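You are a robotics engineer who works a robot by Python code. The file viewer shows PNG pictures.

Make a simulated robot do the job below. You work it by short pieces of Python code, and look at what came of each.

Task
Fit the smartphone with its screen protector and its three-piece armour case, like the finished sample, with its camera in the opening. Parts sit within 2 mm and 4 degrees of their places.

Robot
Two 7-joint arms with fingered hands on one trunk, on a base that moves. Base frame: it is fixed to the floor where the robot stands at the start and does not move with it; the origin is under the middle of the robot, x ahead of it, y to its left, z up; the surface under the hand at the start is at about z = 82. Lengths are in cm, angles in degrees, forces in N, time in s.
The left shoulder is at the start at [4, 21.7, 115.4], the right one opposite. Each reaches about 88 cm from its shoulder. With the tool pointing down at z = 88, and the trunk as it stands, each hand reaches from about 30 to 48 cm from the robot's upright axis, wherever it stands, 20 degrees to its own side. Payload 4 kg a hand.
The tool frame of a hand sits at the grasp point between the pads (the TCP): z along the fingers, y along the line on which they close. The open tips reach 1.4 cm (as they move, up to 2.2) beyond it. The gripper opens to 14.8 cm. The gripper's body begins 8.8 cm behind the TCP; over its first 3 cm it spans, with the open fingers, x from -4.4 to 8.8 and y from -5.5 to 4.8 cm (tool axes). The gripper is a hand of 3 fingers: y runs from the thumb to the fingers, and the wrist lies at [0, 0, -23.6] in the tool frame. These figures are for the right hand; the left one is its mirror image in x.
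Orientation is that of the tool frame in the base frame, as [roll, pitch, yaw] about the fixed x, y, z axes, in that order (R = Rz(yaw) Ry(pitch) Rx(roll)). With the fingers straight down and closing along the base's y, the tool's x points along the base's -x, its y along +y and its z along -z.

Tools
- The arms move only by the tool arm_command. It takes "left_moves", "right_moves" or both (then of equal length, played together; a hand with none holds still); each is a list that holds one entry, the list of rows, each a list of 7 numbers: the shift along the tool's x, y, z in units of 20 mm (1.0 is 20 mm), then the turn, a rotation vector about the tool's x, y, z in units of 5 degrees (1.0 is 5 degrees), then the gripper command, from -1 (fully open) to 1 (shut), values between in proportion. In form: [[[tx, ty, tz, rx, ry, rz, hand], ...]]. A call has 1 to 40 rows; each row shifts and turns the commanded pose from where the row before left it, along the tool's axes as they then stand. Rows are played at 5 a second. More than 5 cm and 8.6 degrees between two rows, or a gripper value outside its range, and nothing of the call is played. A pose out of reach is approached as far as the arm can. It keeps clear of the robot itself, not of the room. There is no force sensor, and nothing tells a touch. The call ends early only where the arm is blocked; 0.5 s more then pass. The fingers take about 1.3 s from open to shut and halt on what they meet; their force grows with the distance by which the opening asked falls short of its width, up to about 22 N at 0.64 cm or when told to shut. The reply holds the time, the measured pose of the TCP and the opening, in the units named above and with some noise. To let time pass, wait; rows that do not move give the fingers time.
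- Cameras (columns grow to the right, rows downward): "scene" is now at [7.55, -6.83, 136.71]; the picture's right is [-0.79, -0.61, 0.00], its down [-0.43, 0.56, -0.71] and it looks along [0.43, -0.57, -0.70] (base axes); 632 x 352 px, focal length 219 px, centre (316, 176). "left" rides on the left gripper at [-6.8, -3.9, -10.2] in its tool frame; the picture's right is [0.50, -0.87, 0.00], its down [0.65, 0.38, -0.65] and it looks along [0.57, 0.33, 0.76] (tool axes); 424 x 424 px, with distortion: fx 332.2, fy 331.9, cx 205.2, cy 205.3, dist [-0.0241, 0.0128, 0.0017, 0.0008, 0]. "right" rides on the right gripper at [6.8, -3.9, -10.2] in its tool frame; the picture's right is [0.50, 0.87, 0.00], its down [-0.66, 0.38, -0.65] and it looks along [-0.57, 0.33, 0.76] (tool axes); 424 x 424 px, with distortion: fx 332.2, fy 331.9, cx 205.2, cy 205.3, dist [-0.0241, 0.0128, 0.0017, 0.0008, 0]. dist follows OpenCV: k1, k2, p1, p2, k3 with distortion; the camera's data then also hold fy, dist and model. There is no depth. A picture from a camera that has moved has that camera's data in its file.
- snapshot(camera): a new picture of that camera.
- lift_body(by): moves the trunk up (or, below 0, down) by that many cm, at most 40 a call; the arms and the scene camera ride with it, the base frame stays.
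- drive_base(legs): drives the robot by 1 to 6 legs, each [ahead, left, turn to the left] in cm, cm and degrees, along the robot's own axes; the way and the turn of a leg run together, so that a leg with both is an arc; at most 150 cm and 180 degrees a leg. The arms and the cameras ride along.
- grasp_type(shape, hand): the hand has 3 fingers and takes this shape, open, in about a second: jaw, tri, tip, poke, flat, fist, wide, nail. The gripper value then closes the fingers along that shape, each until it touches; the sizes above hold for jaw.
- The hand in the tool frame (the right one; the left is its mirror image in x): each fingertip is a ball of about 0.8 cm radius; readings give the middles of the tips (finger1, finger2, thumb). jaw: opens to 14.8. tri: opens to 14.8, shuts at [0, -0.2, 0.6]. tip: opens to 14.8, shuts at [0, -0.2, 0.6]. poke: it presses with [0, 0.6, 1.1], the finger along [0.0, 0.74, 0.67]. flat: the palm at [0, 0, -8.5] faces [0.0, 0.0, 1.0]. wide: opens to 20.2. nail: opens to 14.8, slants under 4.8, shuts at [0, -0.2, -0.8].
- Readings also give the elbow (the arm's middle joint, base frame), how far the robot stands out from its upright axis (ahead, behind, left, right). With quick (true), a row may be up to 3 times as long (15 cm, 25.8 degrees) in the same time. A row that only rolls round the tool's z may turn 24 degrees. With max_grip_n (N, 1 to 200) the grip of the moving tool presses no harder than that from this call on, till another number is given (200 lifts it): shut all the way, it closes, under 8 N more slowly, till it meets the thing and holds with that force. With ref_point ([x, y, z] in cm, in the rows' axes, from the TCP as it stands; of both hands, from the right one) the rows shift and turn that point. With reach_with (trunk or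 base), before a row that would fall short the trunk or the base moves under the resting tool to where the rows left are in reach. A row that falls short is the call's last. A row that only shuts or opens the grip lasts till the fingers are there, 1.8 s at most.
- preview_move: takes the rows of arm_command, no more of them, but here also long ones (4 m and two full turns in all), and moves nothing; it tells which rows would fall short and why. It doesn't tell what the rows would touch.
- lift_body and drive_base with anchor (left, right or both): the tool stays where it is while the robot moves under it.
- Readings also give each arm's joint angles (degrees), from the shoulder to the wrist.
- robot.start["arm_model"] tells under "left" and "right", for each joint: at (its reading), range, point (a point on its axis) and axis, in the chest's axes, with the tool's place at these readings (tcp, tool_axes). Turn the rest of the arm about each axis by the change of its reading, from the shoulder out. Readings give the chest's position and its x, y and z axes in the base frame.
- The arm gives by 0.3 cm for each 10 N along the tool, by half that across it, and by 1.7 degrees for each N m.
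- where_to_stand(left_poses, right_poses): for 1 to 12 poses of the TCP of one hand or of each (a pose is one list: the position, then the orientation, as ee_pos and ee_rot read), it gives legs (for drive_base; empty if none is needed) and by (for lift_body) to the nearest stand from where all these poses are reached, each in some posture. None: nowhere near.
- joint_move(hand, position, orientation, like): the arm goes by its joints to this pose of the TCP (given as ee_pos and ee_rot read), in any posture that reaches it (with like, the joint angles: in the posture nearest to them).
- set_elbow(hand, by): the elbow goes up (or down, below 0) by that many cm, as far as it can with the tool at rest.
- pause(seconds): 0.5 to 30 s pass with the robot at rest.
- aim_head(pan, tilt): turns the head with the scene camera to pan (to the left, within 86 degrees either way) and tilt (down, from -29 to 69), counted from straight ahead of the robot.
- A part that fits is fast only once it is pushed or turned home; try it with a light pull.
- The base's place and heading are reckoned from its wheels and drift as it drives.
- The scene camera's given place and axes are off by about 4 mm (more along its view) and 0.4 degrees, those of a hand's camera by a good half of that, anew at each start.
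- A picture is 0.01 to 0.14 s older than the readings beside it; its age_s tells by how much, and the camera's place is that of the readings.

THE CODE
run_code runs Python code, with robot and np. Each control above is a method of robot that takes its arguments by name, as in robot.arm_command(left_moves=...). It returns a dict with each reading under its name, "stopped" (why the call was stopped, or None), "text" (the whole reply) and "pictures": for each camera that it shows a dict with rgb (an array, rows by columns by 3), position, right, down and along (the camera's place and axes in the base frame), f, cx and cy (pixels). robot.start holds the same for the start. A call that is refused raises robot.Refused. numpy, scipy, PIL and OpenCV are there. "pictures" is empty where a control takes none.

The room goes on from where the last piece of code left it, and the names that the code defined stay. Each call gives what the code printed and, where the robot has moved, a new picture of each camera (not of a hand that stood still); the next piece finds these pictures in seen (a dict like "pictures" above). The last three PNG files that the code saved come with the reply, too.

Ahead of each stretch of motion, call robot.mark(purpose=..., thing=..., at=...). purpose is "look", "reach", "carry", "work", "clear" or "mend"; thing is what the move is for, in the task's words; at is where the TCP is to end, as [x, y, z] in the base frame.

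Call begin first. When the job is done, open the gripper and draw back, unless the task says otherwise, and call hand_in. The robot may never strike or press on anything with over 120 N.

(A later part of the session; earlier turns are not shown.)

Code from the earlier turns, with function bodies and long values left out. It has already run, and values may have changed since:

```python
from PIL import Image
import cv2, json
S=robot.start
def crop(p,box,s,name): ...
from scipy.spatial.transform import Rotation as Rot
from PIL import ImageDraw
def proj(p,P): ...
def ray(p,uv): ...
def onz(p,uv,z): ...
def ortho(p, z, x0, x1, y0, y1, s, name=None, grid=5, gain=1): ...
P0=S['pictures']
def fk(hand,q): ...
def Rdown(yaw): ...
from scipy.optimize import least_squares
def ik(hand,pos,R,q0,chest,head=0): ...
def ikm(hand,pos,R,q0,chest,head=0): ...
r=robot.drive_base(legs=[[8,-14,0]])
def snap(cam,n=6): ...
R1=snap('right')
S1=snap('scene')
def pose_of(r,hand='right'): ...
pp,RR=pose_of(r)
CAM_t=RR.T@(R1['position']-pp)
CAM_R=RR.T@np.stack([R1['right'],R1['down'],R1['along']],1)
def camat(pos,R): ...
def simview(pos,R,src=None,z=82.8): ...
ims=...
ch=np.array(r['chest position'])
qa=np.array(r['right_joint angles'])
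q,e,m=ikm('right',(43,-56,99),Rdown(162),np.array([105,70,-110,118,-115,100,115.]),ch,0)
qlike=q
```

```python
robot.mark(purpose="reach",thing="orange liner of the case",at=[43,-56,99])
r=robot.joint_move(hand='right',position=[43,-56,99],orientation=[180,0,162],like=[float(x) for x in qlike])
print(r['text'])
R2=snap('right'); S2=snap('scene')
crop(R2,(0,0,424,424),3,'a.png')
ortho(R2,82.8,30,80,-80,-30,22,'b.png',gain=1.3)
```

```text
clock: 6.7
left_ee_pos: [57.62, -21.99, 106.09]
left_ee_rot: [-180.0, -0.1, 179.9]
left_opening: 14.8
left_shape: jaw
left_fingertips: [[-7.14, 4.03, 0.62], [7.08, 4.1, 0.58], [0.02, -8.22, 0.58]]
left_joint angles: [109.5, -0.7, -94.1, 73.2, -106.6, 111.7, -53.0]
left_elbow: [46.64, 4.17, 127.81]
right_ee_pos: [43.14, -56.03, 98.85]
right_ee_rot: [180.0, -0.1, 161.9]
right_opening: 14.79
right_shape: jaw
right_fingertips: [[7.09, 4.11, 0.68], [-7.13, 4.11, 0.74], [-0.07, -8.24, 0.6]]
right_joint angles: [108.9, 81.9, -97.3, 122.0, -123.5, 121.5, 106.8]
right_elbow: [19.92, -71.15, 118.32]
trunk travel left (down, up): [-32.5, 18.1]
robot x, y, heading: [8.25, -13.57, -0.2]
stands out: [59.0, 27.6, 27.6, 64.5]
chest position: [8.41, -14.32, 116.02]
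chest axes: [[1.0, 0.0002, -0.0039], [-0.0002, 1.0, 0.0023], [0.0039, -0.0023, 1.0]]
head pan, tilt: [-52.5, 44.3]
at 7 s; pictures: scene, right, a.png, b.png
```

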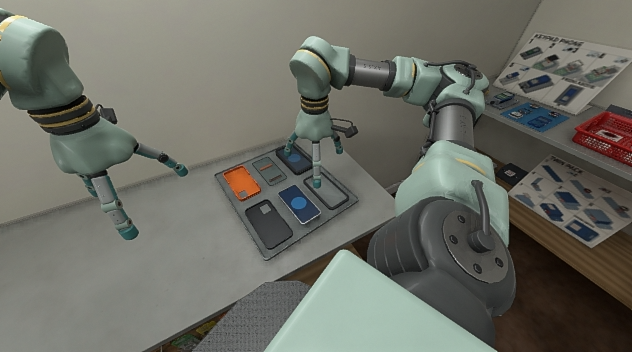

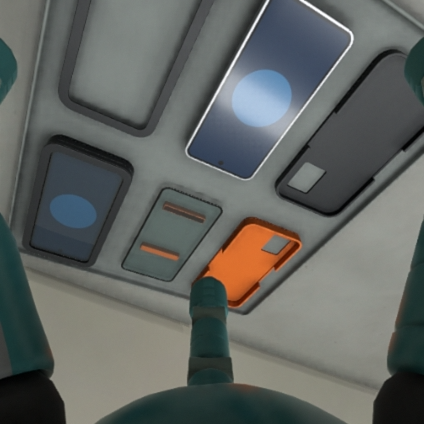

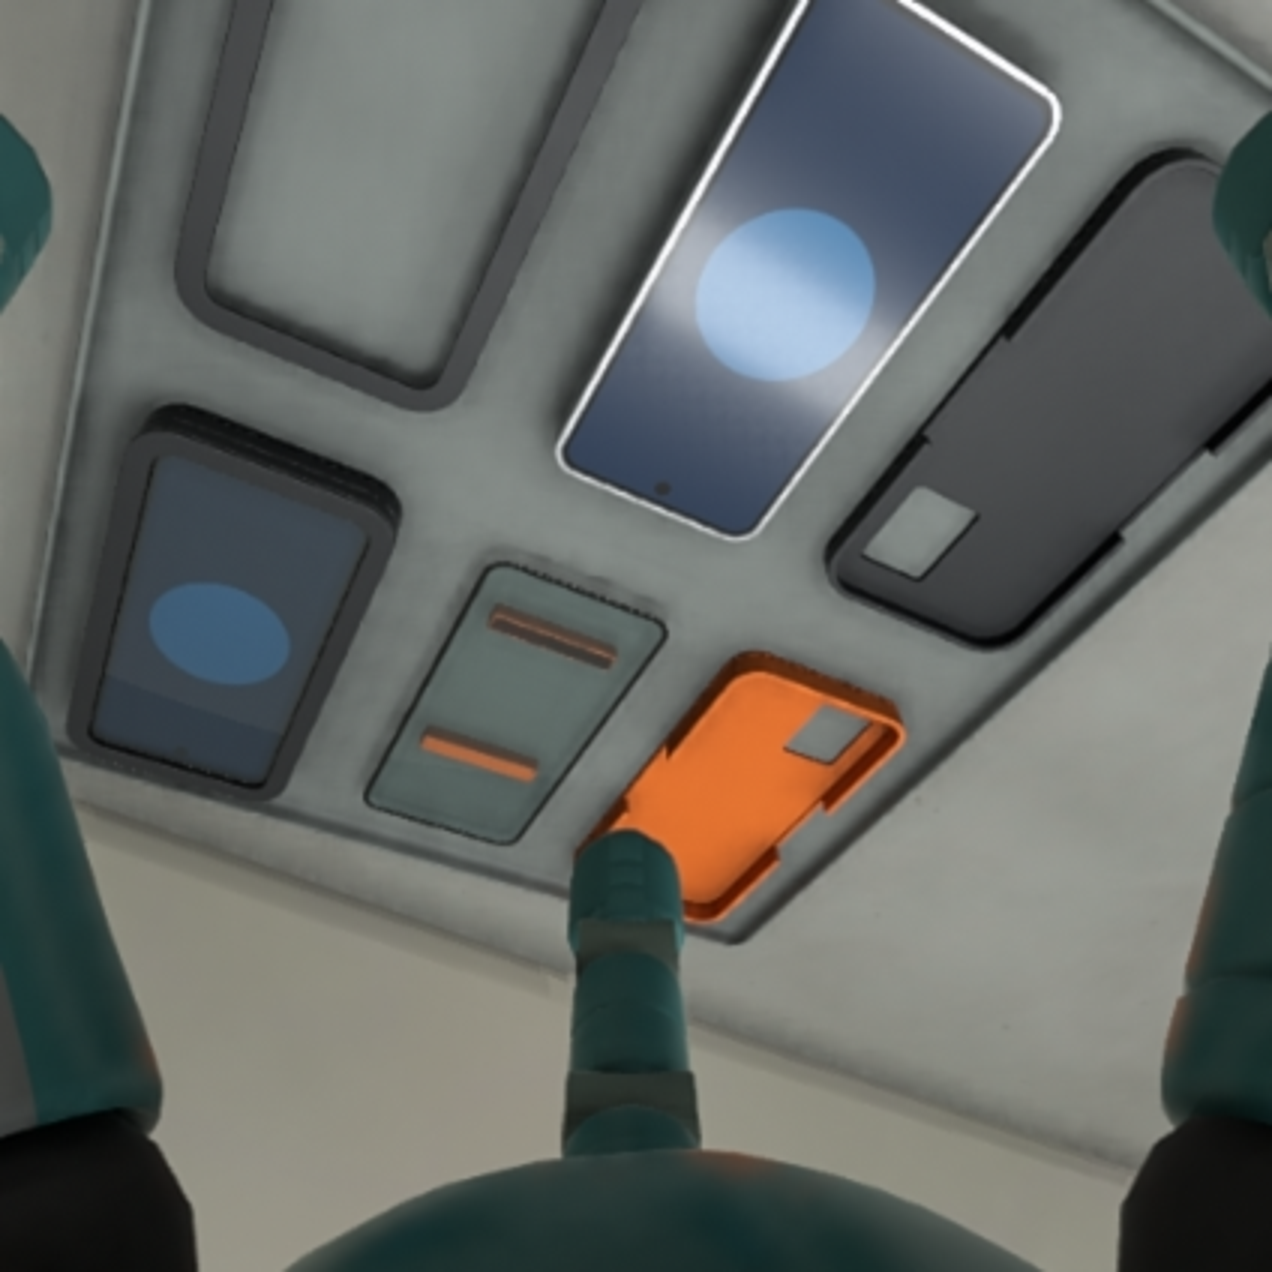

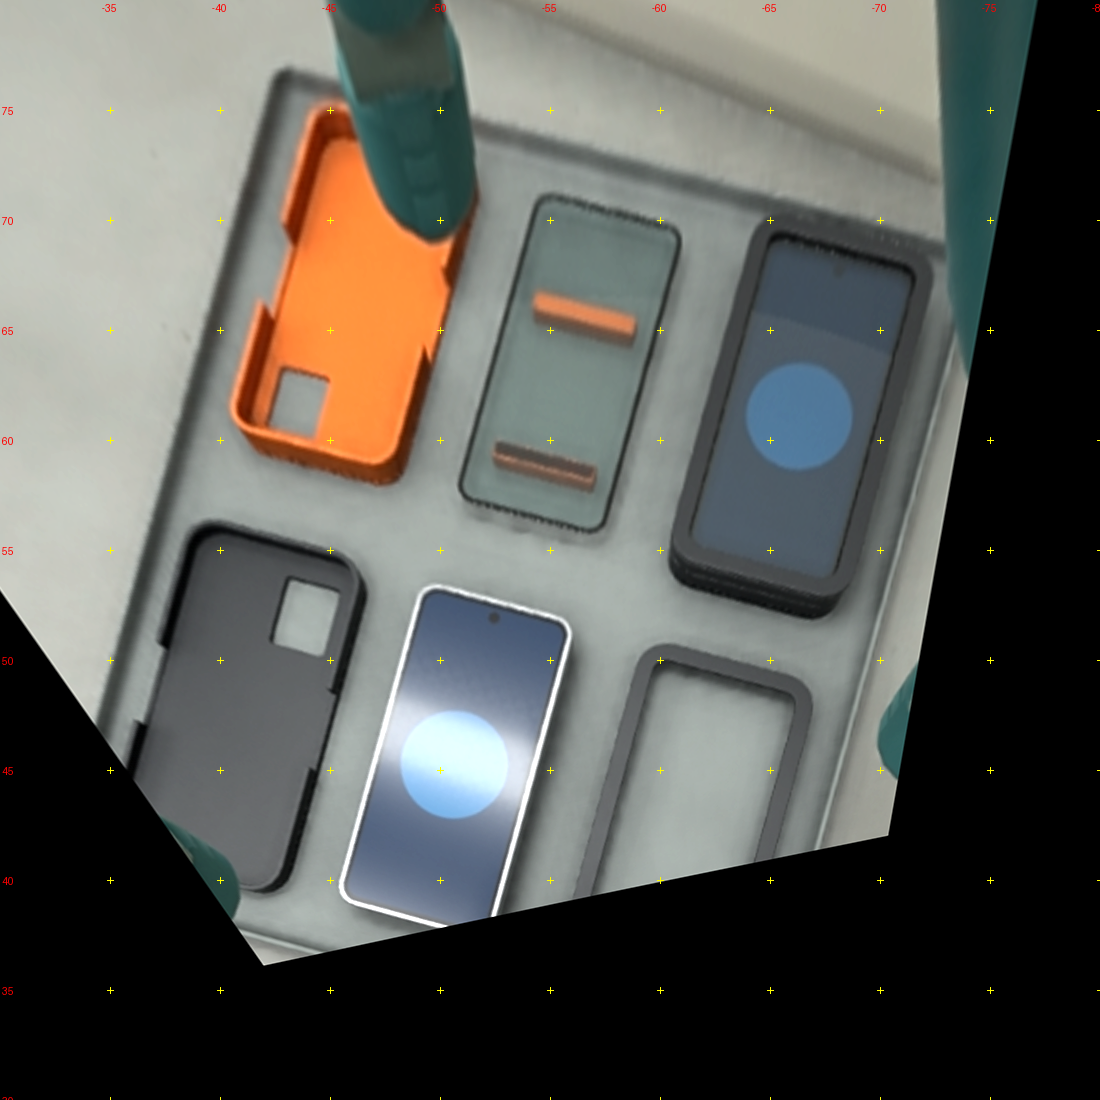

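```python
def camrel(p,r,hand='right'):
    pp,RR=pose_of(r,hand)
    return RR.T@(p['position']-pp), RR.T@np.stack([p['right'],p['down'],p['along']],1)
for p,rr in [(P0['right'],S),(R2,r)]:
    t,M=camrel(p,rr); print(t.round(3),np.degrees(Rot.from_matrix(M@CAM_R.T).as_rotvec()).round(2))
x=robot.snapshot(camera='right'); print(x.keys()); print(x['text']); print(x['pictures']['right']['position'],r['pictures']['right']['position'])
print(np.abs(x['pictures']['right']['rgb'].astype(float)-r['pictures']['right']['rgb']).mean())
def tri(obs):
    A=np.zeros((3,3)); b=np.zeros(3)
    for p,uv in obs:
        d=ray(p,uv)[0]; M=np.eye(3)-np.outer(d,d); A+=M; b+=M@p['position']
    X=np.linalg.solve(A,b); return X,[np.round(proj(p,X)-uv,1) for p,uv in obs]
print('phone dot',tri([(R1,(743/5,479/5)),(R2,(662/3,489/3))]))
print('shell hole',tri([(R1,(976/5,655/5)),(R2,(863/3,555/3))]))
print('shell hole',tri([(R1,(1040/5,712/5)),(R2,(918/3,577/3))]))
print('liner hole',tri([(R1,(833/5,920/5)),(R2,(785/3,747/3))]))
print('liner hole',tri([(R1,(886/5,959/5)),(R2,(831/3,765/3))]))
crop(R2,(110,175,235,295),9,'a.png'); crop(S2,(280,95,370,200),9,'b.png')
```

```text
[  6.783  -4.034 -10.197] [ 0.   -0.03  0.03]
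[  6.985  -3.887 -10.118] [-0.12  0.01  0.24]
dict_keys(['stopped', 'text', 'taken', 'pictures'])
taken
Traceback (most recent call last):
  File "code13", line 7, in <module>
    x=robot.snapshot(camera='right'); print(x.keys()); print(x['text']); print(x['pictures']['right']['position'],r['pictures']['right']['position'])
                                                                                                                  ~~~~~~~~~~~~~^^^^^^^^^
KeyError: 'right'
at 7 s; pictures: none, as the robot has not moved
```

```python
print(seen['right']['position'],R2['position'],x['pictures']['right']['position'])
print(np.abs(x['pictures']['right']['rgb'].astype(float)-seen['right']['rgb']).mean())
def tri(obs):
    A=np.zeros((3,3)); b=np.zeros(3)
    for p,uv in obs:
        d=ray(p,uv)[0]; M=np.eye(3)-np.outer(d,d); A+=M; b+=M@p['position']
    X=np.linalg.solve(A,b); return X.round(2),[np.round(proj(p,X)-uv,1) for p,uv in obs]
print('phone dot',tri([(R1,(743/5,479/5)),(R2,(662/3,489/3))]))
print('shell hole',tri([(R1,(976/5,655/5)),(R2,(863/3,555/3))]))
print('shell hole',tri([(R1,(1040/5,712/5)),(R2,(918/3,577/3))]))
print('liner hole',tri([(R1,(833/5,920/5)),(R2,(785/3,747/3))]))
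print('liner hole',tri([(R1,(886/5,959/5)),(R2,(831/3,765/3))]))
crop(R2,(110,175,235,295),9,'a.png'); crop(S2,(280,95,370,200),9,'b.png')
# tool pose as implied by the camera's data
c30=np.cos(np.radians(30))
for p,rr in [(P0['right'],S),(R2,r)]:
    t,M=camrel(p,rr); print(M.round(4))
pl,Rl=pose_of(S,'left'); print(camrel(P0['left'],S,'left'))
```

```text
[ 35.31 -57.56 108.98] [ 35.31 -57.56 108.98] [ 35.31 -57.56 108.98]
2.5679697697875876
phone dot (array([ 51.85, -52.67,  83.11]), [array([ 1.4, -0.2]), array([-1.7,  0.8])])
shell hole (array([ 53.56, -45.25,  82.32]), [array([ 1.1, -0.4]), array([-1.4,  0.9])])
shell hole (array([ 54.53, -42.68,  81.66]), [array([ 1.1, -0.4]), array([-1.3,  0.9])])
liner hole (array([ 64.1 , -44.46,  81.53]), [array([ 1.1, -0.2]), array([-1.3,  0.6])])
liner hole (array([ 64.3 , -42.48,  82.  ]), [array([ 1.1, -0.2]), array([-1.3,  0.7])])
[[ 0.5021 -0.6551 -0.5645]
 [ 0.8648  0.3795  0.3288]
 [-0.0012 -0.6532  0.7572]]
[[ 0.499  -0.657  -0.5651]
 [ 0.8666  0.3759  0.3283]
 [-0.0033 -0.6535  0.7568]]
(array([ -6.86      ,  -3.95203452, -10.29691328]), array([[ 0.4995    ,  0.6549    ,  0.567     ],
       [-0.8661992 ,  0.37864192,  0.32588003],
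       [-0.0012118 , -0.65394014,  0.75656992]]))
at 7 s; pictures: a.png, b.png
```

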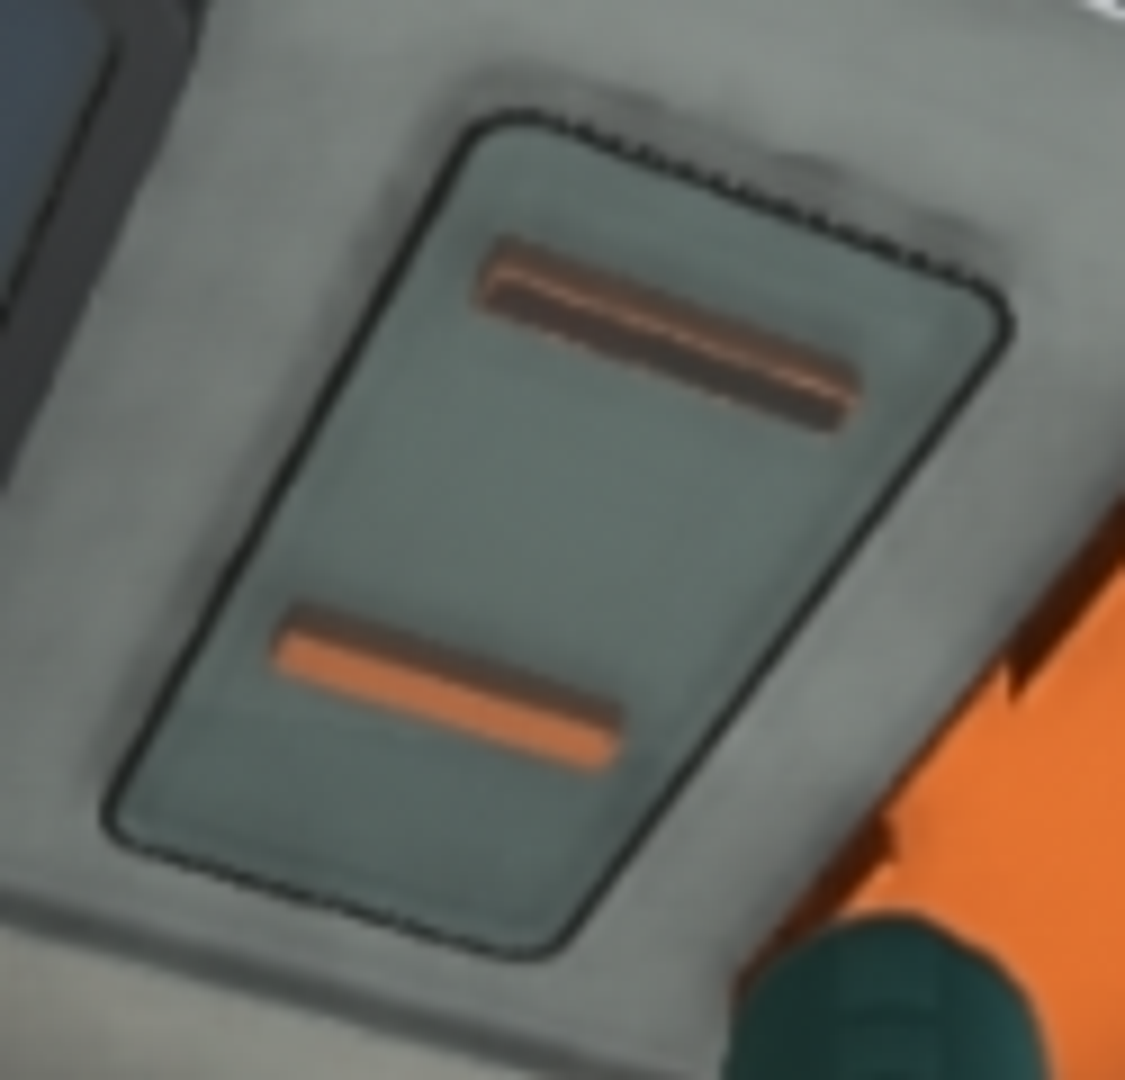

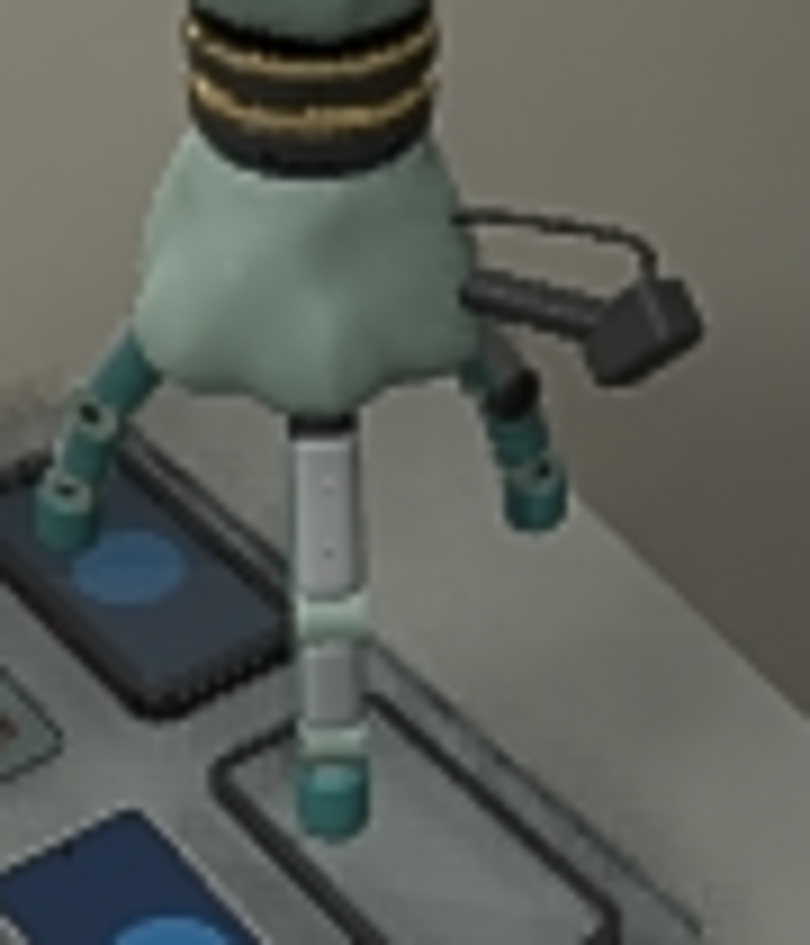

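```python
from scipy.spatial.transform import Slerp
CAM_t0=np.array([6.8,-3.9,-10.2])
_al=np.array([-0.5655,0.3280,0.7567]); _ri=np.array([0.5,0.866,0]); _al-=_ri*(_al@_ri); _al/=np.linalg.norm(_al); _ri/=np.linalg.norm(_ri)
CAM_R0=np.stack([_ri,np.cross(_al,_ri),_al],1)
def tool_from_cam(p):
    M=np.stack([p['right'],p['down'],p['along']],1); U,_,Vt=np.linalg.svd(M); M=U@Vt
    R=M@CAM_R0.T; return p['position']-R@CAM_t0,R
def g_of(op): return float(np.clip(1-2*op/14.8,-1,1))
ST={'pos':np.array([43,-56,99.]),'R':Rdown(162),'g':-1.0}
LOG=[]
def rows_for(wps,start=None):
    # wps: list of (pos,R,g) commanded poses, one per row
    p,R=(ST['pos'],ST['R']) if start is None else start; rows=[]
    for pos,Rn,g in wps:
        d=R.T@(np.array(pos)-p)/2.0; w=np.degrees(Rot.from_matrix(R.T@Rn).as_rotvec())/5
        rows.append([float(v) for v in np.r_[d,w,g]]); p,R=np.array(pos,float),Rn
    return rows
def seg(p0,R0,g0,p1,R1_,g1,n,ease=True):
    out=[]; rv=Rot.from_matrix(R0.T@R1_).as_rotvec()
    for i in range(1,n+1):
        t=i/n; s=(0.5*t+0.5*(1-np.cos(np.pi*t))/2) if ease else t
        out.append((np.array(p0)+(np.array(p1)-p0)*s,R0@Rot.from_rotvec(rv*s).as_matrix(),g0+(g1-g0)*t))
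    return out
def play(wps,**kw):
    global r
    r=robot.arm_command(right_moves=[rows_for(wps)],**kw)
    ST.update(pos=np.array(wps[-1][0],float),R=wps[-1][1],g=wps[-1][2])
    report(); return r
def report():
    print('stopped',r['stopped'],'| cmd',ST['pos'].round(2),Rot.from_matrix(ST['R']).as_euler('xyz',degrees=True).round(2),'| read',r['right_ee_pos'],r['right_ee_rot'],'open',r['right_opening'])
    print('  tips',r['right_fingertips'],'q',r['right_joint angles'],'chest z',r['chest position'][2],'t',r['clock'])
    if 'right' in r['pictures']:
        p,R=tool_from_cam(r['pictures']['right']); print('  from cam',p.round(2),Rot.from_matrix(R).as_euler('xyz',degrees=True).round(2))
def goto(pos,R=None,g=None,n=None,v=2.5,**kw):
    R=ST['R'] if R is None else R; g=ST['g'] if g is None else g
    if n is None:
        n=int(max(2,np.ceil(np.linalg.norm(np.array(pos)-ST['pos'])/v),np.ceil(np.degrees(Rot.from_matrix(ST['R'].T@R).magnitude())/6)))
    return play(seg(ST['pos'],ST['R'],ST['g'],pos,R,g,n),**kw)
print(tool_from_cam(R2)[0],Rot.from_matrix(tool_from_cam(R2)[1]).as_euler('xyz',degrees=True))
robot.mark(purpose="reach",thing="orange liner of the case",at=[54,-50,92])
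goto((54,-50,92),Rdown(165),g_of(13.0))
R3=snap('right'); S3=snap('scene'); F3=r
crop(R3,(0,0,424,424),3,'a.png')
```

```text
[ 42.9607708  -55.93616182  98.76633975] [179.84279728  -0.2061391  161.8358613 ]
stopped None | cmd [ 54. -50.  92.] [180.   0. 165.] | read [53.94, -50.09, 91.79] [-179.9, -0.2, 165.1] open 12.88
  tips [[6.28, 3.68, 0.62], [-6.37, 3.64, 0.59], [0.01, -7.29, 0.57]] q [94.7, 62.8, -96.1, 106.5, -122.2, 106.2, 114.7] chest z 115.4 t 9.2
at 9 s; pictures: scene, right, a.png
```

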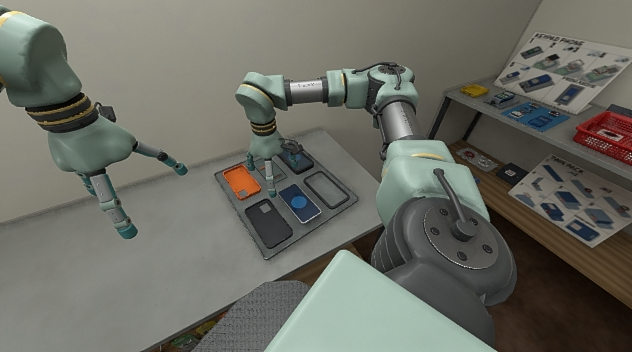

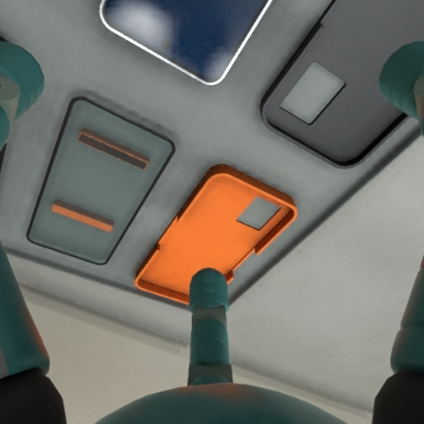

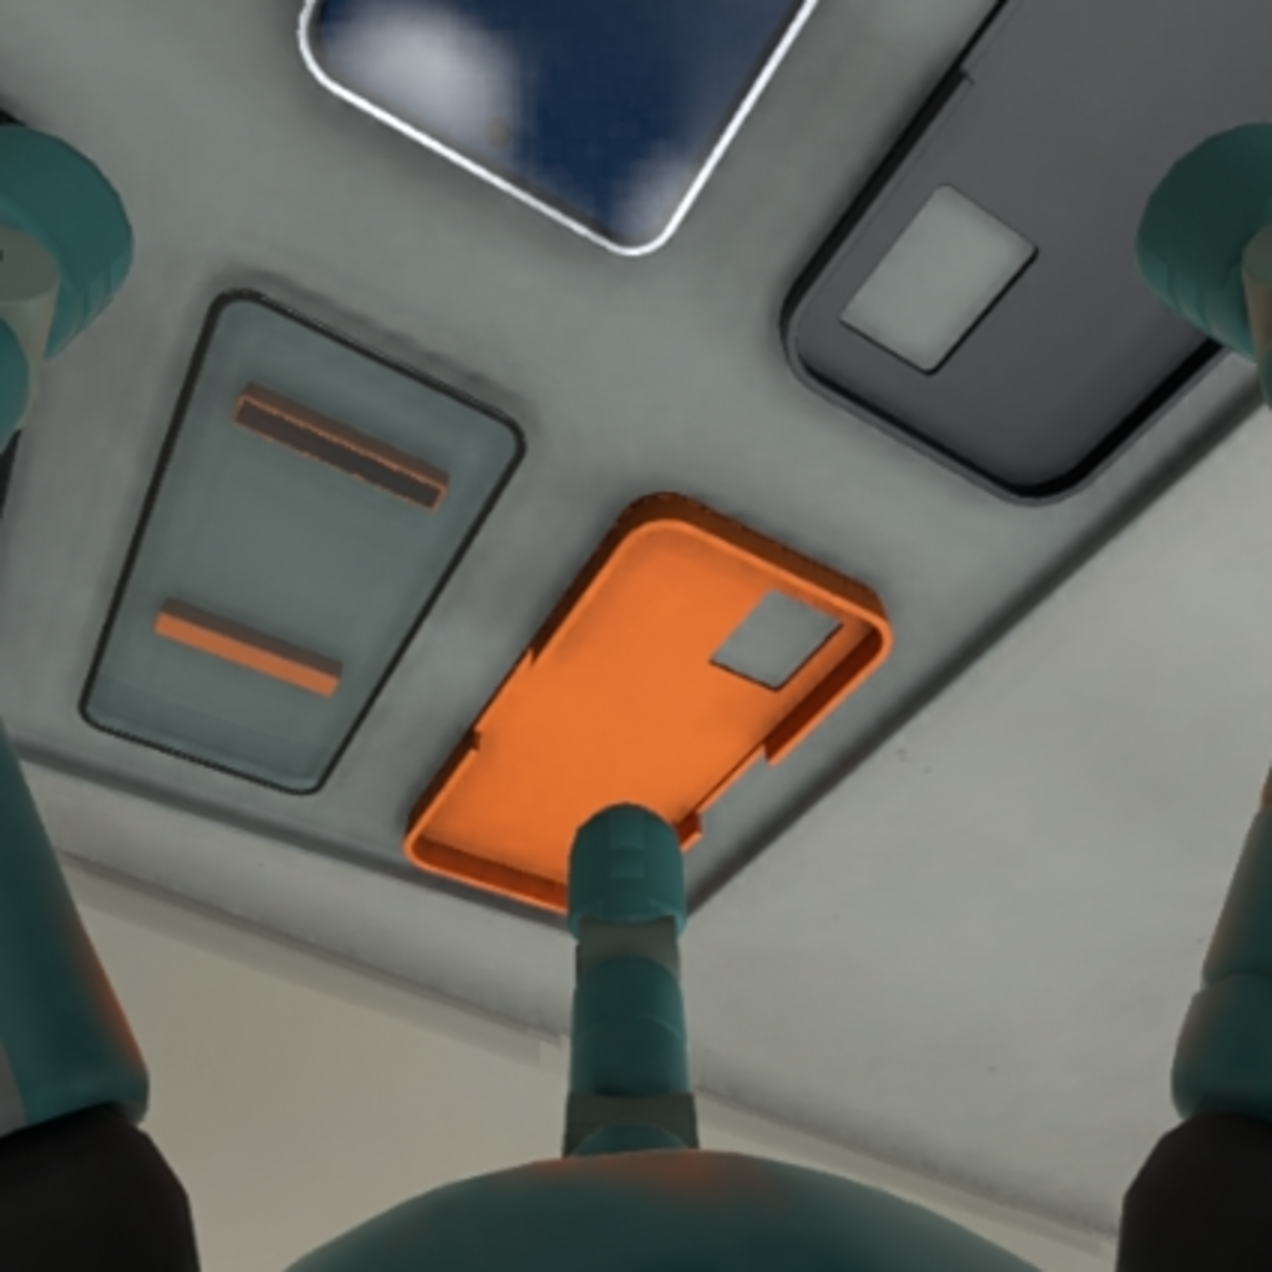

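```python
for p,rr in [(P0['right'],S),(R3,F3)]:
    a,b=tool_from_cam(p); print(a.round(2),Rot.from_matrix(b).as_euler('xyz',degrees=True).round(2),rr['right_ee_pos'],rr['right_ee_rot'])
print(R3['sd'],seen['right']['position'],R3['position'])
print(F3.keys(),F3['pictures'].keys())
from scipy.ndimage import map_coordinates, gaussian_filter
def tb(p,z,cx,cy,th,L,W,s,name=None,gain=1.3,tick=1):
    # top view in a part's own frame: up = its length axis
    H=int(L*s); Wd=int(W*s); a=L/2-(np.arange(H)+.5)/s; b=W/2-(np.arange(Wd)+.5)/s
    A,B=np.meshgrid(a,b,indexing='ij'); c,sn=np.cos(np.radians(th)),np.sin(np.radians(th))
    P=np.stack([cx+A*c-B*sn,cy+A*sn+B*c,np.full_like(A,z)],-1); uv=proj(p,P).astype(np.float32)
    im=cv2.remap(p['rgb'],uv[...,0]-.5,uv[...,1]-.5,cv2.INTER_CUBIC)
    im=np.clip(im*float(gain),0,255).astype(np.uint8); I=Image.fromarray(im); d=ImageDraw.Draw(I)
    if tick:
      for x in np.arange(-int(L/2),int(L/2)+1,tick):
        for y in np.arange(-int(W/2),int(W/2)+1,tick):
            u,v=(W/2-y)*s,(L/2-x)*s; k=3 if (x==0 or y==0) else 1; d.line([u-k,v,u+k,v],fill=(255,255,0)); d.line([u,v-k,u,v+k],fill=(255,255,0))
    if name: I.save(name)
    return np.array(I)
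Image.fromarray(np.hstack([tb(p,83.1,66.9,-46.2,-13.5,20,11,40) for p in (R1,R2,R3)])).save('a.png')
Image.fromarray(np.hstack([tb(p,82.1,66.9,-46.2,-13.5,20,11,40) for p in (R1,R2,R3)])).save('b.png')
```

```text
[ 33.08 -37.18 112.34] [ 1.7986e+02 -7.0000e-02 -1.7996e+02] [33.08, -37.07, 112.35] [179.9, 0.0, 179.9]
[ 54.03 -50.15  91.85] [-179.93   -0.27  165.2 ] [53.94, -50.09, 91.79] [-179.9, -0.2, 165.1]
[0.00000000e+00 0.00000000e+00 1.42108547e-14] [ 46.51 -52.18 102.09] [ 46.51 -52.18 102.09]
dict_keys(['stopped', 'text', 'clock', 'left_ee_pos', 'left_ee_rot', 'left_opening', 'left_shape', 'left_fingertips', 'left_joint angles', 'left_elbow', 'right_ee_pos', 'right_ee_rot', 'right_opening', 'right_shape', 'right_fingertips', 'right_joint angles', 'right_elbow', "right joints allow a turn about the tool's z of", 'trunk travel left (down, up)', 'robot x, y, heading', 'stands out', 'chest position', 'chest axes', 'head pan, tilt', 'pictures']) dict_keys([])
at 9 s; pictures: a.png, b.png
```

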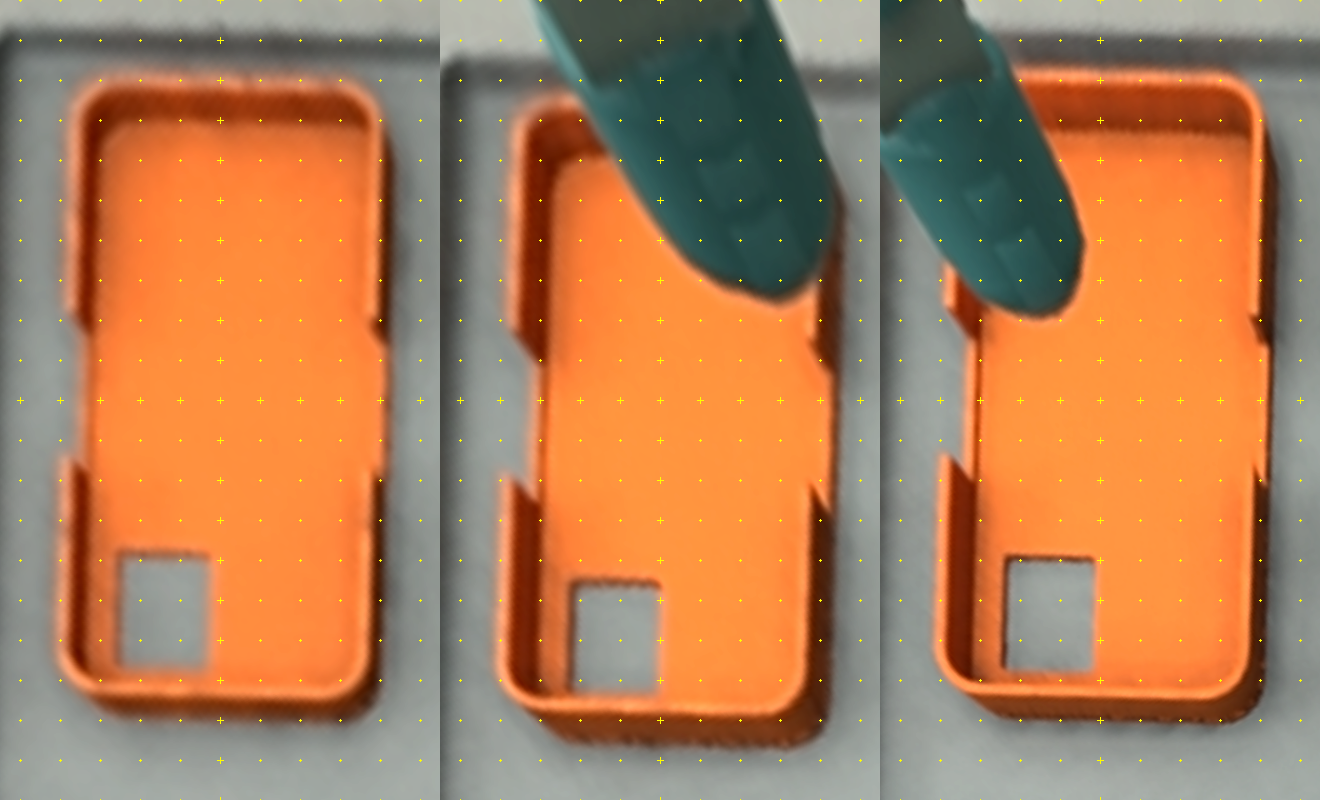

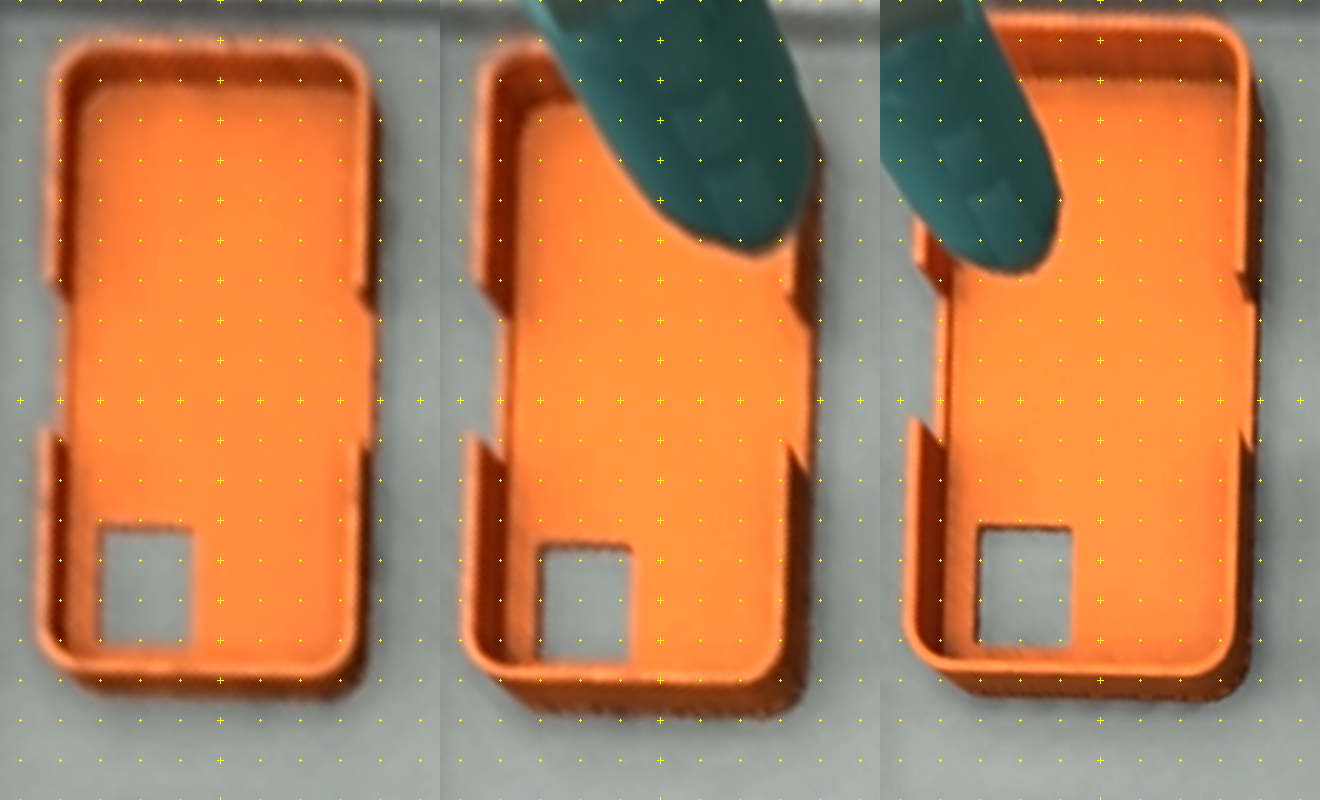

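```python
def rr_pts(L,W,rc,u):
    # u: list of (kind,index,t); returns xy, normal
    xy=[];nn=[]
    for k,i,t in u:
        if k==0:
            n=[(1,0),(0,1),(-1,0),(0,-1)][i]
            if i%2==0: xy.append((n[0]*L/2,t*(W/2-rc)))
            else: xy.append((t*(L/2-rc),n[1]*W/2))
            nn.append(n)
        else:
            a=(i+t)*np.pi/2; n=(np.cos(a),np.sin(a)); sx=[1,-1,-1,1][i]; sy=[1,1,-1,-1][i]
            xy.append((sx*(L/2-rc)+rc*n[0],sy*(W/2-rc)+rc*n[1])); nn.append(n)
    return np.array(xy,float),np.array(nn,float)
def mk_u(nl=30,ns=12,nc=4,notch=0):
    u=[]
    for i in range(4):
        for t in np.linspace(-.95,.95,ns if i%2==0 else nl):
            if i%2==1 and abs(t)<notch: continue
            u.append((0,i,t))
        for t in (np.arange(nc)+.5)/max(nc,1): u.append((1,i,t))
    k=np.array([a[0] for a in u]); i=np.array([a[1] for a in u]); t=np.array([a[2] for a in u])
    ang=np.where(k==0,i,i+t)*np.pi/2; n=np.stack([np.cos(ang),np.sin(ang)],1)
    s=np.zeros((len(u),2))
    s[:,0]=np.where(k==1,np.array([1,-1,-1,1])[i],np.where(i%2==0,np.round(n[:,0]),t))
    s[:,1]=np.where(k==1,np.array([1,1,-1,-1])[i],np.where(i%2==1,np.round(n[:,1]),t))
    return s,n
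def rrp(L,W,rc,U):
    s,n=U; return s*np.array([L/2-rc,W/2-rc])+rc*n,n
U_full=mk_u(); U_notch=mk_u(notch=.38); U_hole=mk_u(7,6,0)
U_hole=(U_hole[0]*np.where(np.abs(U_hole[0])<.99,.8,1),U_hole[1])
def place(xy,n,z,x,y,th):
    c,s=np.cos(np.radians(th)),np.sin(np.radians(th)); M=np.array([[c,-s],[s,c]])
    P=np.c_[xy@M.T+[x,y],np.full(len(xy),z)]; return P,np.c_[n@M.T,np.zeros(len(n))]
def chan(p,ch):
    key='ch_'+ch
    if key not in p:
        a=p['rgb'].astype(float)
        p[key]={'R':a[...,0],'Y':a.mean(2),'B':a[...,2],'RB':a[...,0]-a[...,2]}[ch]
    return p[key]
def fmask(p):
    if 'mask' not in p:
        a=gaussian_filter(p['rgb'].astype(float),(1,1,0)); m=((a[...,1]-a[...,0])>0.28*a[...,1]+3)&((a[...,2]-a[...,1])<0.14*a[...,1])
        m=cv2.morphologyEx(m.astype(np.uint8),cv2.MORPH_OPEN,np.ones((3,3),np.uint8))
        p['mask']=cv2.dilate(m,np.ones((9,9),np.uint8))>0
    return p['mask']
def measure(p,cam,P,N,ch,kind,w,thr):
    uv=proj(cam,P); T=np.cross(N,[0,0,1.]); t=proj(cam,P+.05*T)-uv; t/=np.linalg.norm(t,axis=1,keepdims=True)+1e-9
    n=np.stack([t[:,1],-t[:,0]],1); n*=np.sign(((proj(cam,P+.05*N)-uv)*n).sum(1))[:,None]
    s=np.arange(-w-2,w+2.01,.1); im=chan(p,ch); prof=0
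    for o in (-1.5,-.75,0,.75,1.5):
        q=uv[:,None]+s[None,:,None]*n[:,None]+o*t[:,None]
        prof=prof+map_coordinates(im,[q[...,1]-.5,q[...,0]-.5],order=3 if False else 1,mode='nearest')/5
    from scipy.ndimage import gaussian_filter1d as g1
    if kind=='rise': f=g1(prof,5,axis=1,order=1)*10
    elif kind=='fall': f=-g1(prof,5,axis=1,order=1)*10
    elif kind=='bright': f=-g1(prof,9,axis=1,order=2)*100
    else: f=g1(prof,9,axis=1,order=2)*100
    f=f[:,20:-20]; s=s[20:-20]; j=f.argmax(1); val=f.max(1)
    H,W=im.shape; ok=(val>thr)&(j>0)&(j<len(s)-1)&(uv[:,0]>4)&(uv[:,0]<W-4)&(uv[:,1]>4)&(uv[:,1]<H-4)
    iu=np.clip(uv.astype(int),0,[W-1,H-1]); ok&=~fmask(p)[iu[:,1],iu[:,0]]
    if 'poly' in p:
        for pl in p['poly']: ok&=np.array([cv2.pointPolygonTest(np.array(pl,np.float32),(float(a),float(b)),False)<0 for a,b in uv])
    return uv+s[j][:,None]*n,n,ok
# parameters
PAR=dict(zt=82.0,
 li_x=66.9,li_y=-46.25,li_t=-14.8,li_L=15.4,li_W=7.6,li_r=1.2,li_h=1.15,li_w=.22,li_f=.15,li_hx=-5.1,li_hy=1.5,li_hl=3.1,li_hw=2.3,
 ph_x=45.5,ph_y=-50.9,ph_t=-14.6,ph_L=14.5,ph_W=6.8,ph_r=.8,ph_h=1.3,
 pr_x=63.9,pr_y=-56.1,pr_t=-14.3,pr_L=14.3,pr_W=6.6,pr_r=.8,pr_h=.55,
 sh_x=48.2,sh_y=-41,sh_t=-14.5,sh_L=15.9,sh_W=8.1,sh_r=1.4,sh_h=.8,sh_f=.15,sh_w=.2,sh_hx=5.1,sh_hy=-1.5,sh_hl=3.1,sh_hw=2.3,
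 fr_x=42.7,fr_y=-61.7,fr_t=-14.5,fr_L=15.9,fr_W=8.1,fr_r=1.4,fr_h=.6,fr_Li=14.2,fr_Wi=6.4,fr_ri=.6,
 m0=0.,m1=0.,m2=0.,m3=0.,m4=0.,m5=0.)
def contours(A,part):
    g=lambda k:A[part+'_'+k]; zt=A['zt']; out=[]
    def add(name,L,W,rc,U,z,ch,kind,vis,thr,off=(0,0)):
        xy,n=rrp(L,W,rc,U); out.append((name,xy+off,n,z,ch,kind,vis,thr))
    if part=='li':
        add('to',g('L'),g('W'),g('r'),U_notch,g('h'),'R','fall',0,8)
        add('ti',g('L')-2*g('w'),g('W')-2*g('w'),g('r')-g('w'),U_notch,g('h'),'R','rise',-1,8)
        add('fl',g('L')-2*g('w'),g('W')-2*g('w'),g('r')-g('w'),U_notch,g('f'),'R','fall',-2,8)
        add('ho',g('hl'),g('hw'),0,U_hole,g('f'),'R','rise',0,8,(g('hx'),g('hy')))
    if part=='ph': add('ri',g('L'),g('W'),g('r'),U_full,g('h'),'R','bright',0,8)
    if part=='pr': add('ri',g('L'),g('W'),g('r'),U_full,g('h'),'Y','dark',0,4)
    if part=='sh':
        add('ho',g('hl'),g('hw'),0,U_hole,g('f'),'Y','fall',1,5,(g('hx'),g('hy')))
        add('hb',g('hl'),g('hw'),0,U_hole,0,'Y','fall',-1,5,(g('hx'),g('hy')))
        add('to',g('L'),g('W'),g('r'),U_notch,g('h'),'Y','rise',-1,4)
        add('bo',g('L'),g('W'),g('r'),U_notch,0,'Y','rise',2,4)
        add('ti',g('L')-2*g('w'),g('W')-2*g('w'),g('r')-g('w'),U_notch,g('h'),'Y','rise',-2,4)
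    if part=='fr':
        add('to',g('L'),g('W'),g('r'),U_full,g('h'),'Y','rise',-1,4)
        add('bo',g('L'),g('W'),g('r'),U_full,0,'Y','rise',2,4)
        add('ti',g('Li'),g('Wi'),g('ri'),U_full,g('h'),'Y','fall',1,4)
    return out
def cam_of(A,vn):
    p=VIEWS[vn]['p']; M=np.stack([p['right'],p['down'],p['along']],1); U,_,Vt=np.linalg.svd(M); M=U@Vt
    pre=VIEWS[vn].get('mount','m')
    m=np.array([A.get(pre+str(i),0) for i in range(6)]); d=np.array([A.get(vn+'_%d'%i,0) for i in range(6)])
    Rt=M@CAM_R0.T if pre=='m' else M
    pos=p['position']+Rt@m[:3]+d[:3]
    M=Rot.from_rotvec(np.radians(d[3:])).as_matrix()@Rt@Rot.from_rotvec(np.radians(m[3:])).as_matrix()@Rt.T@M
    c={k:p[k] for k in ('f','fy','cx','cy','dist') if k in p}; c.update(position=pos,right=M[:,0],down=M[:,1],along=M[:,2]); return c
def world(A,vn,part,inst,xy,n,z):
    P,N=place(xy,n,z+A['zt']+A.get(inst+'_z',0),A[inst+'_x'],A[inst+'_y'],A[inst+'_t'])
    if inst+'_a' in A:
        Q=Rot.from_rotvec(np.radians([A[inst+'_a'],A[inst+'_b'],0])).as_matrix(); c=np.array([A[inst+'_x'],A[inst+'_y'],A['zt']+A.get(inst+'_z',0)])
        P=(P-c)@Q.T+c; N=N@Q.T
    return P,N
def assoc(A,vns,w):
    D=[]
    for vn in vns:
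        V=VIEWS[vn]; cam=cam_of(A,vn)
        for ent in V['parts']:
            part,inst=ent[:2]; only=ent[2] if len(ent)>2 else None
            for ci,(name,xy,n,z,ch,kind,vis,thr) in enumerate(contours(A,part)):
                if only and name not in only: continue
                P,N=world(A,vn,part,inst,xy,n,z); q,nn,ok=measure(V['p'],cam,P,N,ch,kind,w,thr)
                v=cam['position']-P; f=(v*N).sum(1)/v[:,2]
                if vis==1: ok&=f>0
                if vis==-1: ok&=f<0
                if vis==2: ok&=f>.15
                if vis==-2: ok&=f<-.3
                if ok.any(): D.append((vn,part,inst,ci,name,q,nn,ok))
    return D
def resid(A,D):
    cams={};cs={};out=[]
    for vn,part,inst,ci,name,q,nn,ok in D:
        if vn not in cams: cams[vn]=cam_of(A,vn)
        if part not in cs: cs[part]=contours(A,part)
        _,xy,n,z=cs[part][ci][:4]; P,N=world(A,vn,part,inst,xy[ok],n[ok],z)
        out.append(((proj(cams[vn],P)-q[ok])*nn[ok]).sum(1))
    return out
def fit(A,vns,free,ws=(5,3,2,1.5),pri=None,extra=None,sig=.6):
    A=dict(A); pri=pri or {}
    for k in free: A.setdefault(k,0.)
    x00=np.array([A[k] for k in free])
    mu=np.array([pri[k][0] if k in pri else A[k] for k in free]); sd=np.array([pri[k][1] if k in pri else 3. for k in free])
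    for w in ws:
        D=assoc(A,vns,w)
        def f(x):
            B=dict(A); B.update(zip(free,x)); e=np.concatenate(resid(B,D)); c=.25*w
            e=np.sign(e)*c*np.sqrt(np.log1p((e/c)**2))
            return np.r_[e/sig,(x-mu)/sd,extra(B) if extra else []]
        s=least_squares(f,np.array([A[k] for k in free]),max_nfev=12); A.update(zip(free,s.x))
    cov=np.linalg.inv(s.jac.T@s.jac); A['_sd']=dict(zip(free,np.sqrt(np.diag(cov)))); A['_D']=D
    return A
def show(A,vn,name=None,box=(0,0,424,424),s=3,gain=1.2,pts=True):
    V=VIEWS[vn]; cam=cam_of(A,vn)
    I=Image.fromarray(np.clip(V['p']['rgb']*float(gain),0,255).astype(np.uint8)).crop(box); I=I.resize((I.width*s,I.height*s),Image.BICUBIC); d=ImageDraw.Draw(I)
    for ent in V['parts']:
        part,inst=ent[:2]
        for (nm,xy,n,z,*_) in contours(A,part):
            if len(ent)>2 and nm not in ent[2]: continue
            for u,v in (proj(cam,world(A,vn,part,inst,xy,n,z)[0])-box[:2])*s: d.ellipse([u-1,v-1,u+1,v+1],fill=(0,255,0))
    if pts:
      for e in A.get('_D',[]):
        if e[0]==vn:
            for u,v in (e[5][e[7]]-box[:2])*s: d.ellipse([u-1,v-1,u+1,v+1],fill=(255,0,255))
    if name: I.save(name)
    return np.array(I)
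allp=[(k,k) for k in ('li','ph','pr','sh','fr')]
VIEWS=dict(R1=dict(p=R1,parts=allp),R2=dict(p=R2,parts=allp),R3=dict(p=R3,parts=allp[:4]))
def vpri(vns,sp=.1,sr=.12):
    return {vn+'_%d'%i:(0,sp if i<3 else sr) for vn in vns for i in range(6)}
MPRI={'m%d'%i:(0,.25 if i<3 else .3) for i in range(6)}
def prt(A,pre): print(', '.join('%s %.2f(%.2f)'%(k,A[k],A['_sd'].get(k,0)) for k in A if k.startswith(pre) and not k.startswith('_')))
vns=['R1','R2','R3']; pri={**vpri(vns),**MPRI}
free1=list(pri)+['zt']+[p+'_'+k for p,_ in allp for k in 'xyt']
A=fit(PAR,vns,free1,ws=(6,4,3),pri=pri)
free2=list(pri)+[k for k in PAR if k not in pri]
pri2={**{k:(PAR[k],.4) for k in PAR if k[3:] not in ('x','y','t') and k!='zt'},**pri}
A=fit(A,vns,free2,ws=(3,2,1.5,1.5),pri=pri2)
for pre in ('zt','li','ph','pr','sh','fr','m','R1','R2','R3'): prt(A,pre)
print([(e[0],e[1],e[4],len(x),round(float(np.std(x)),2)) for e,x in zip(A['_D'],resid(A,A['_D']))])
show(A,'R3','a.png',(0,0,424,330),3); show(A,'R2','b.png',(0,0,424,330),3)
```

```text
zt 82.45(0.30)
li_x 66.99(0.29), li_y -46.14(0.27), li_t -15.23(0.30), li_L 15.33(0.10), li_W 7.79(0.05), li_r 1.26(0.05), li_h 1.06(0.08), li_w 0.37(0.02), li_f 0.18(0.08), li_hx -5.05(0.04), li_hy 1.64(0.02), li_hl 3.02(0.04), li_hw 2.39(0.03)
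ph_x 45.40(0.24), ph_y -50.89(0.24), ph_t -15.31(0.28), ph_L 14.40(0.08), ph_W 6.82(0.04), ph_r 0.81(0.03), ph_h 1.48(0.07)
pr_x 63.69(0.28), pr_y -55.89(0.26), pr_t -15.30(0.28), pr_L 14.27(0.09), pr_W 6.76(0.04), pr_r 0.78(0.04), pr_h 0.69(0.08)
sh_x 48.17(0.25), sh_y -40.72(0.25), sh_t -15.32(0.30), sh_L 15.48(0.09), sh_W 8.10(0.06), sh_r 1.25(0.05), sh_h 0.76(0.08), sh_f 0.14(0.09), sh_w 0.00(0.01), sh_hx 5.02(0.04), sh_hy -1.59(0.03), sh_hl 3.14(0.03), sh_hw 2.53(0.05)
fr_x 42.60(0.32), fr_y -61.13(0.24), fr_t -15.39(0.30), fr_L 15.90(0.40), fr_W 8.33(0.06), fr_r 1.55(0.06), fr_h 0.62(0.15), fr_Li 14.20(0.40), fr_Wi 6.09(0.06), fr_ri 0.60(0.40)
m0 -0.08(0.22), m1 0.13(0.22), m2 -0.00(0.25), m3 -0.27(0.14), m4 -0.07(0.14), m5 0.16(0.26)
R1_0 -0.05(0.08), R1_1 0.04(0.08), R1_2 -0.05(0.08), R1_3 -0.06(0.09), R1_4 0.05(0.09), R1_5 -0.04(0.07)
R2_0 0.08(0.07), R2_1 -0.11(0.07), R2_2 0.15(0.06), R2_3 -0.03(0.09), R2_4 -0.08(0.08), R2_5 0.05(0.07)
R3_0 -0.03(0.08), R3_1 0.07(0.07), R3_2 -0.10(0.08), R3_3 0.11(0.09), R3_4 0.01(0.08), R3_5 -0.03(0.08)
[('R1', 'li', 'to', 76, 0.17), ('R1', 'li', 'ti', 39, 0.11), ('R1', 'li', 'fl', 37, 0.15), ('R1', 'li', 'ho', 26, 0.29), ('R1', 'ph', 'ri', 84, 0.08), ('R1', 'pr', 'ri', 100, 0.09), ('R1', 'sh', 'ho', 13, 0.07), ('R1', 'sh', 'hb', 13, 0.08), ('R1', 'sh', 'to', 40, 0.21), ('R1', 'sh', 'bo', 22, 0.1), ('R1', 'sh', 'ti', 37, 0.18), ('R1', 'fr', 'to', 34, 0.08), ('R1', 'fr', 'ti', 14, 0.32), ('R2', 'li', 'to', 52, 0.18), ('R2', 'li', 'ti', 25, 0.1), ('R2', 'li', 'fl', 23, 0.06), ('R2', 'li', 'ho', 26, 0.13), ('R2', 'ph', 'ri', 91, 0.06), ('R2', 'pr', 'ri', 100, 0.08), ('R2', 'sh', 'ho', 13, 0.08), ('R2', 'sh', 'hb', 13, 0.06), ('R2', 'sh', 'to', 23, 0.48), ('R2', 'sh', 'bo', 23, 0.13), ('R2', 'sh', 'ti', 22, 0.47), ('R2', 'fr', 'to',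 60, 0.13), ('R3', 'li', 'to', 62, 0.26), ('R3', 'li', 'ti', 24, 0.21), ('R3', 'li', 'fl', 22, 0.09), ('R3', 'li', 'ho', 26, 0.22), ('R3', 'ph', 'ri', 29, 0.08), ('R3', 'pr', 'ri', 100, 0.21), ('R3', 'sh', 'ho', 13, 0.1), ('R3', 'sh', 'hb', 13, 0.04), ('R3', 'sh', 'to', 25, 0.27), ('R3', 'sh', 'bo', 11, 0.11), ('R3', 'sh', 'ti', 24, 0.1)]
at 9 s; pictures: a.png, b.png
```

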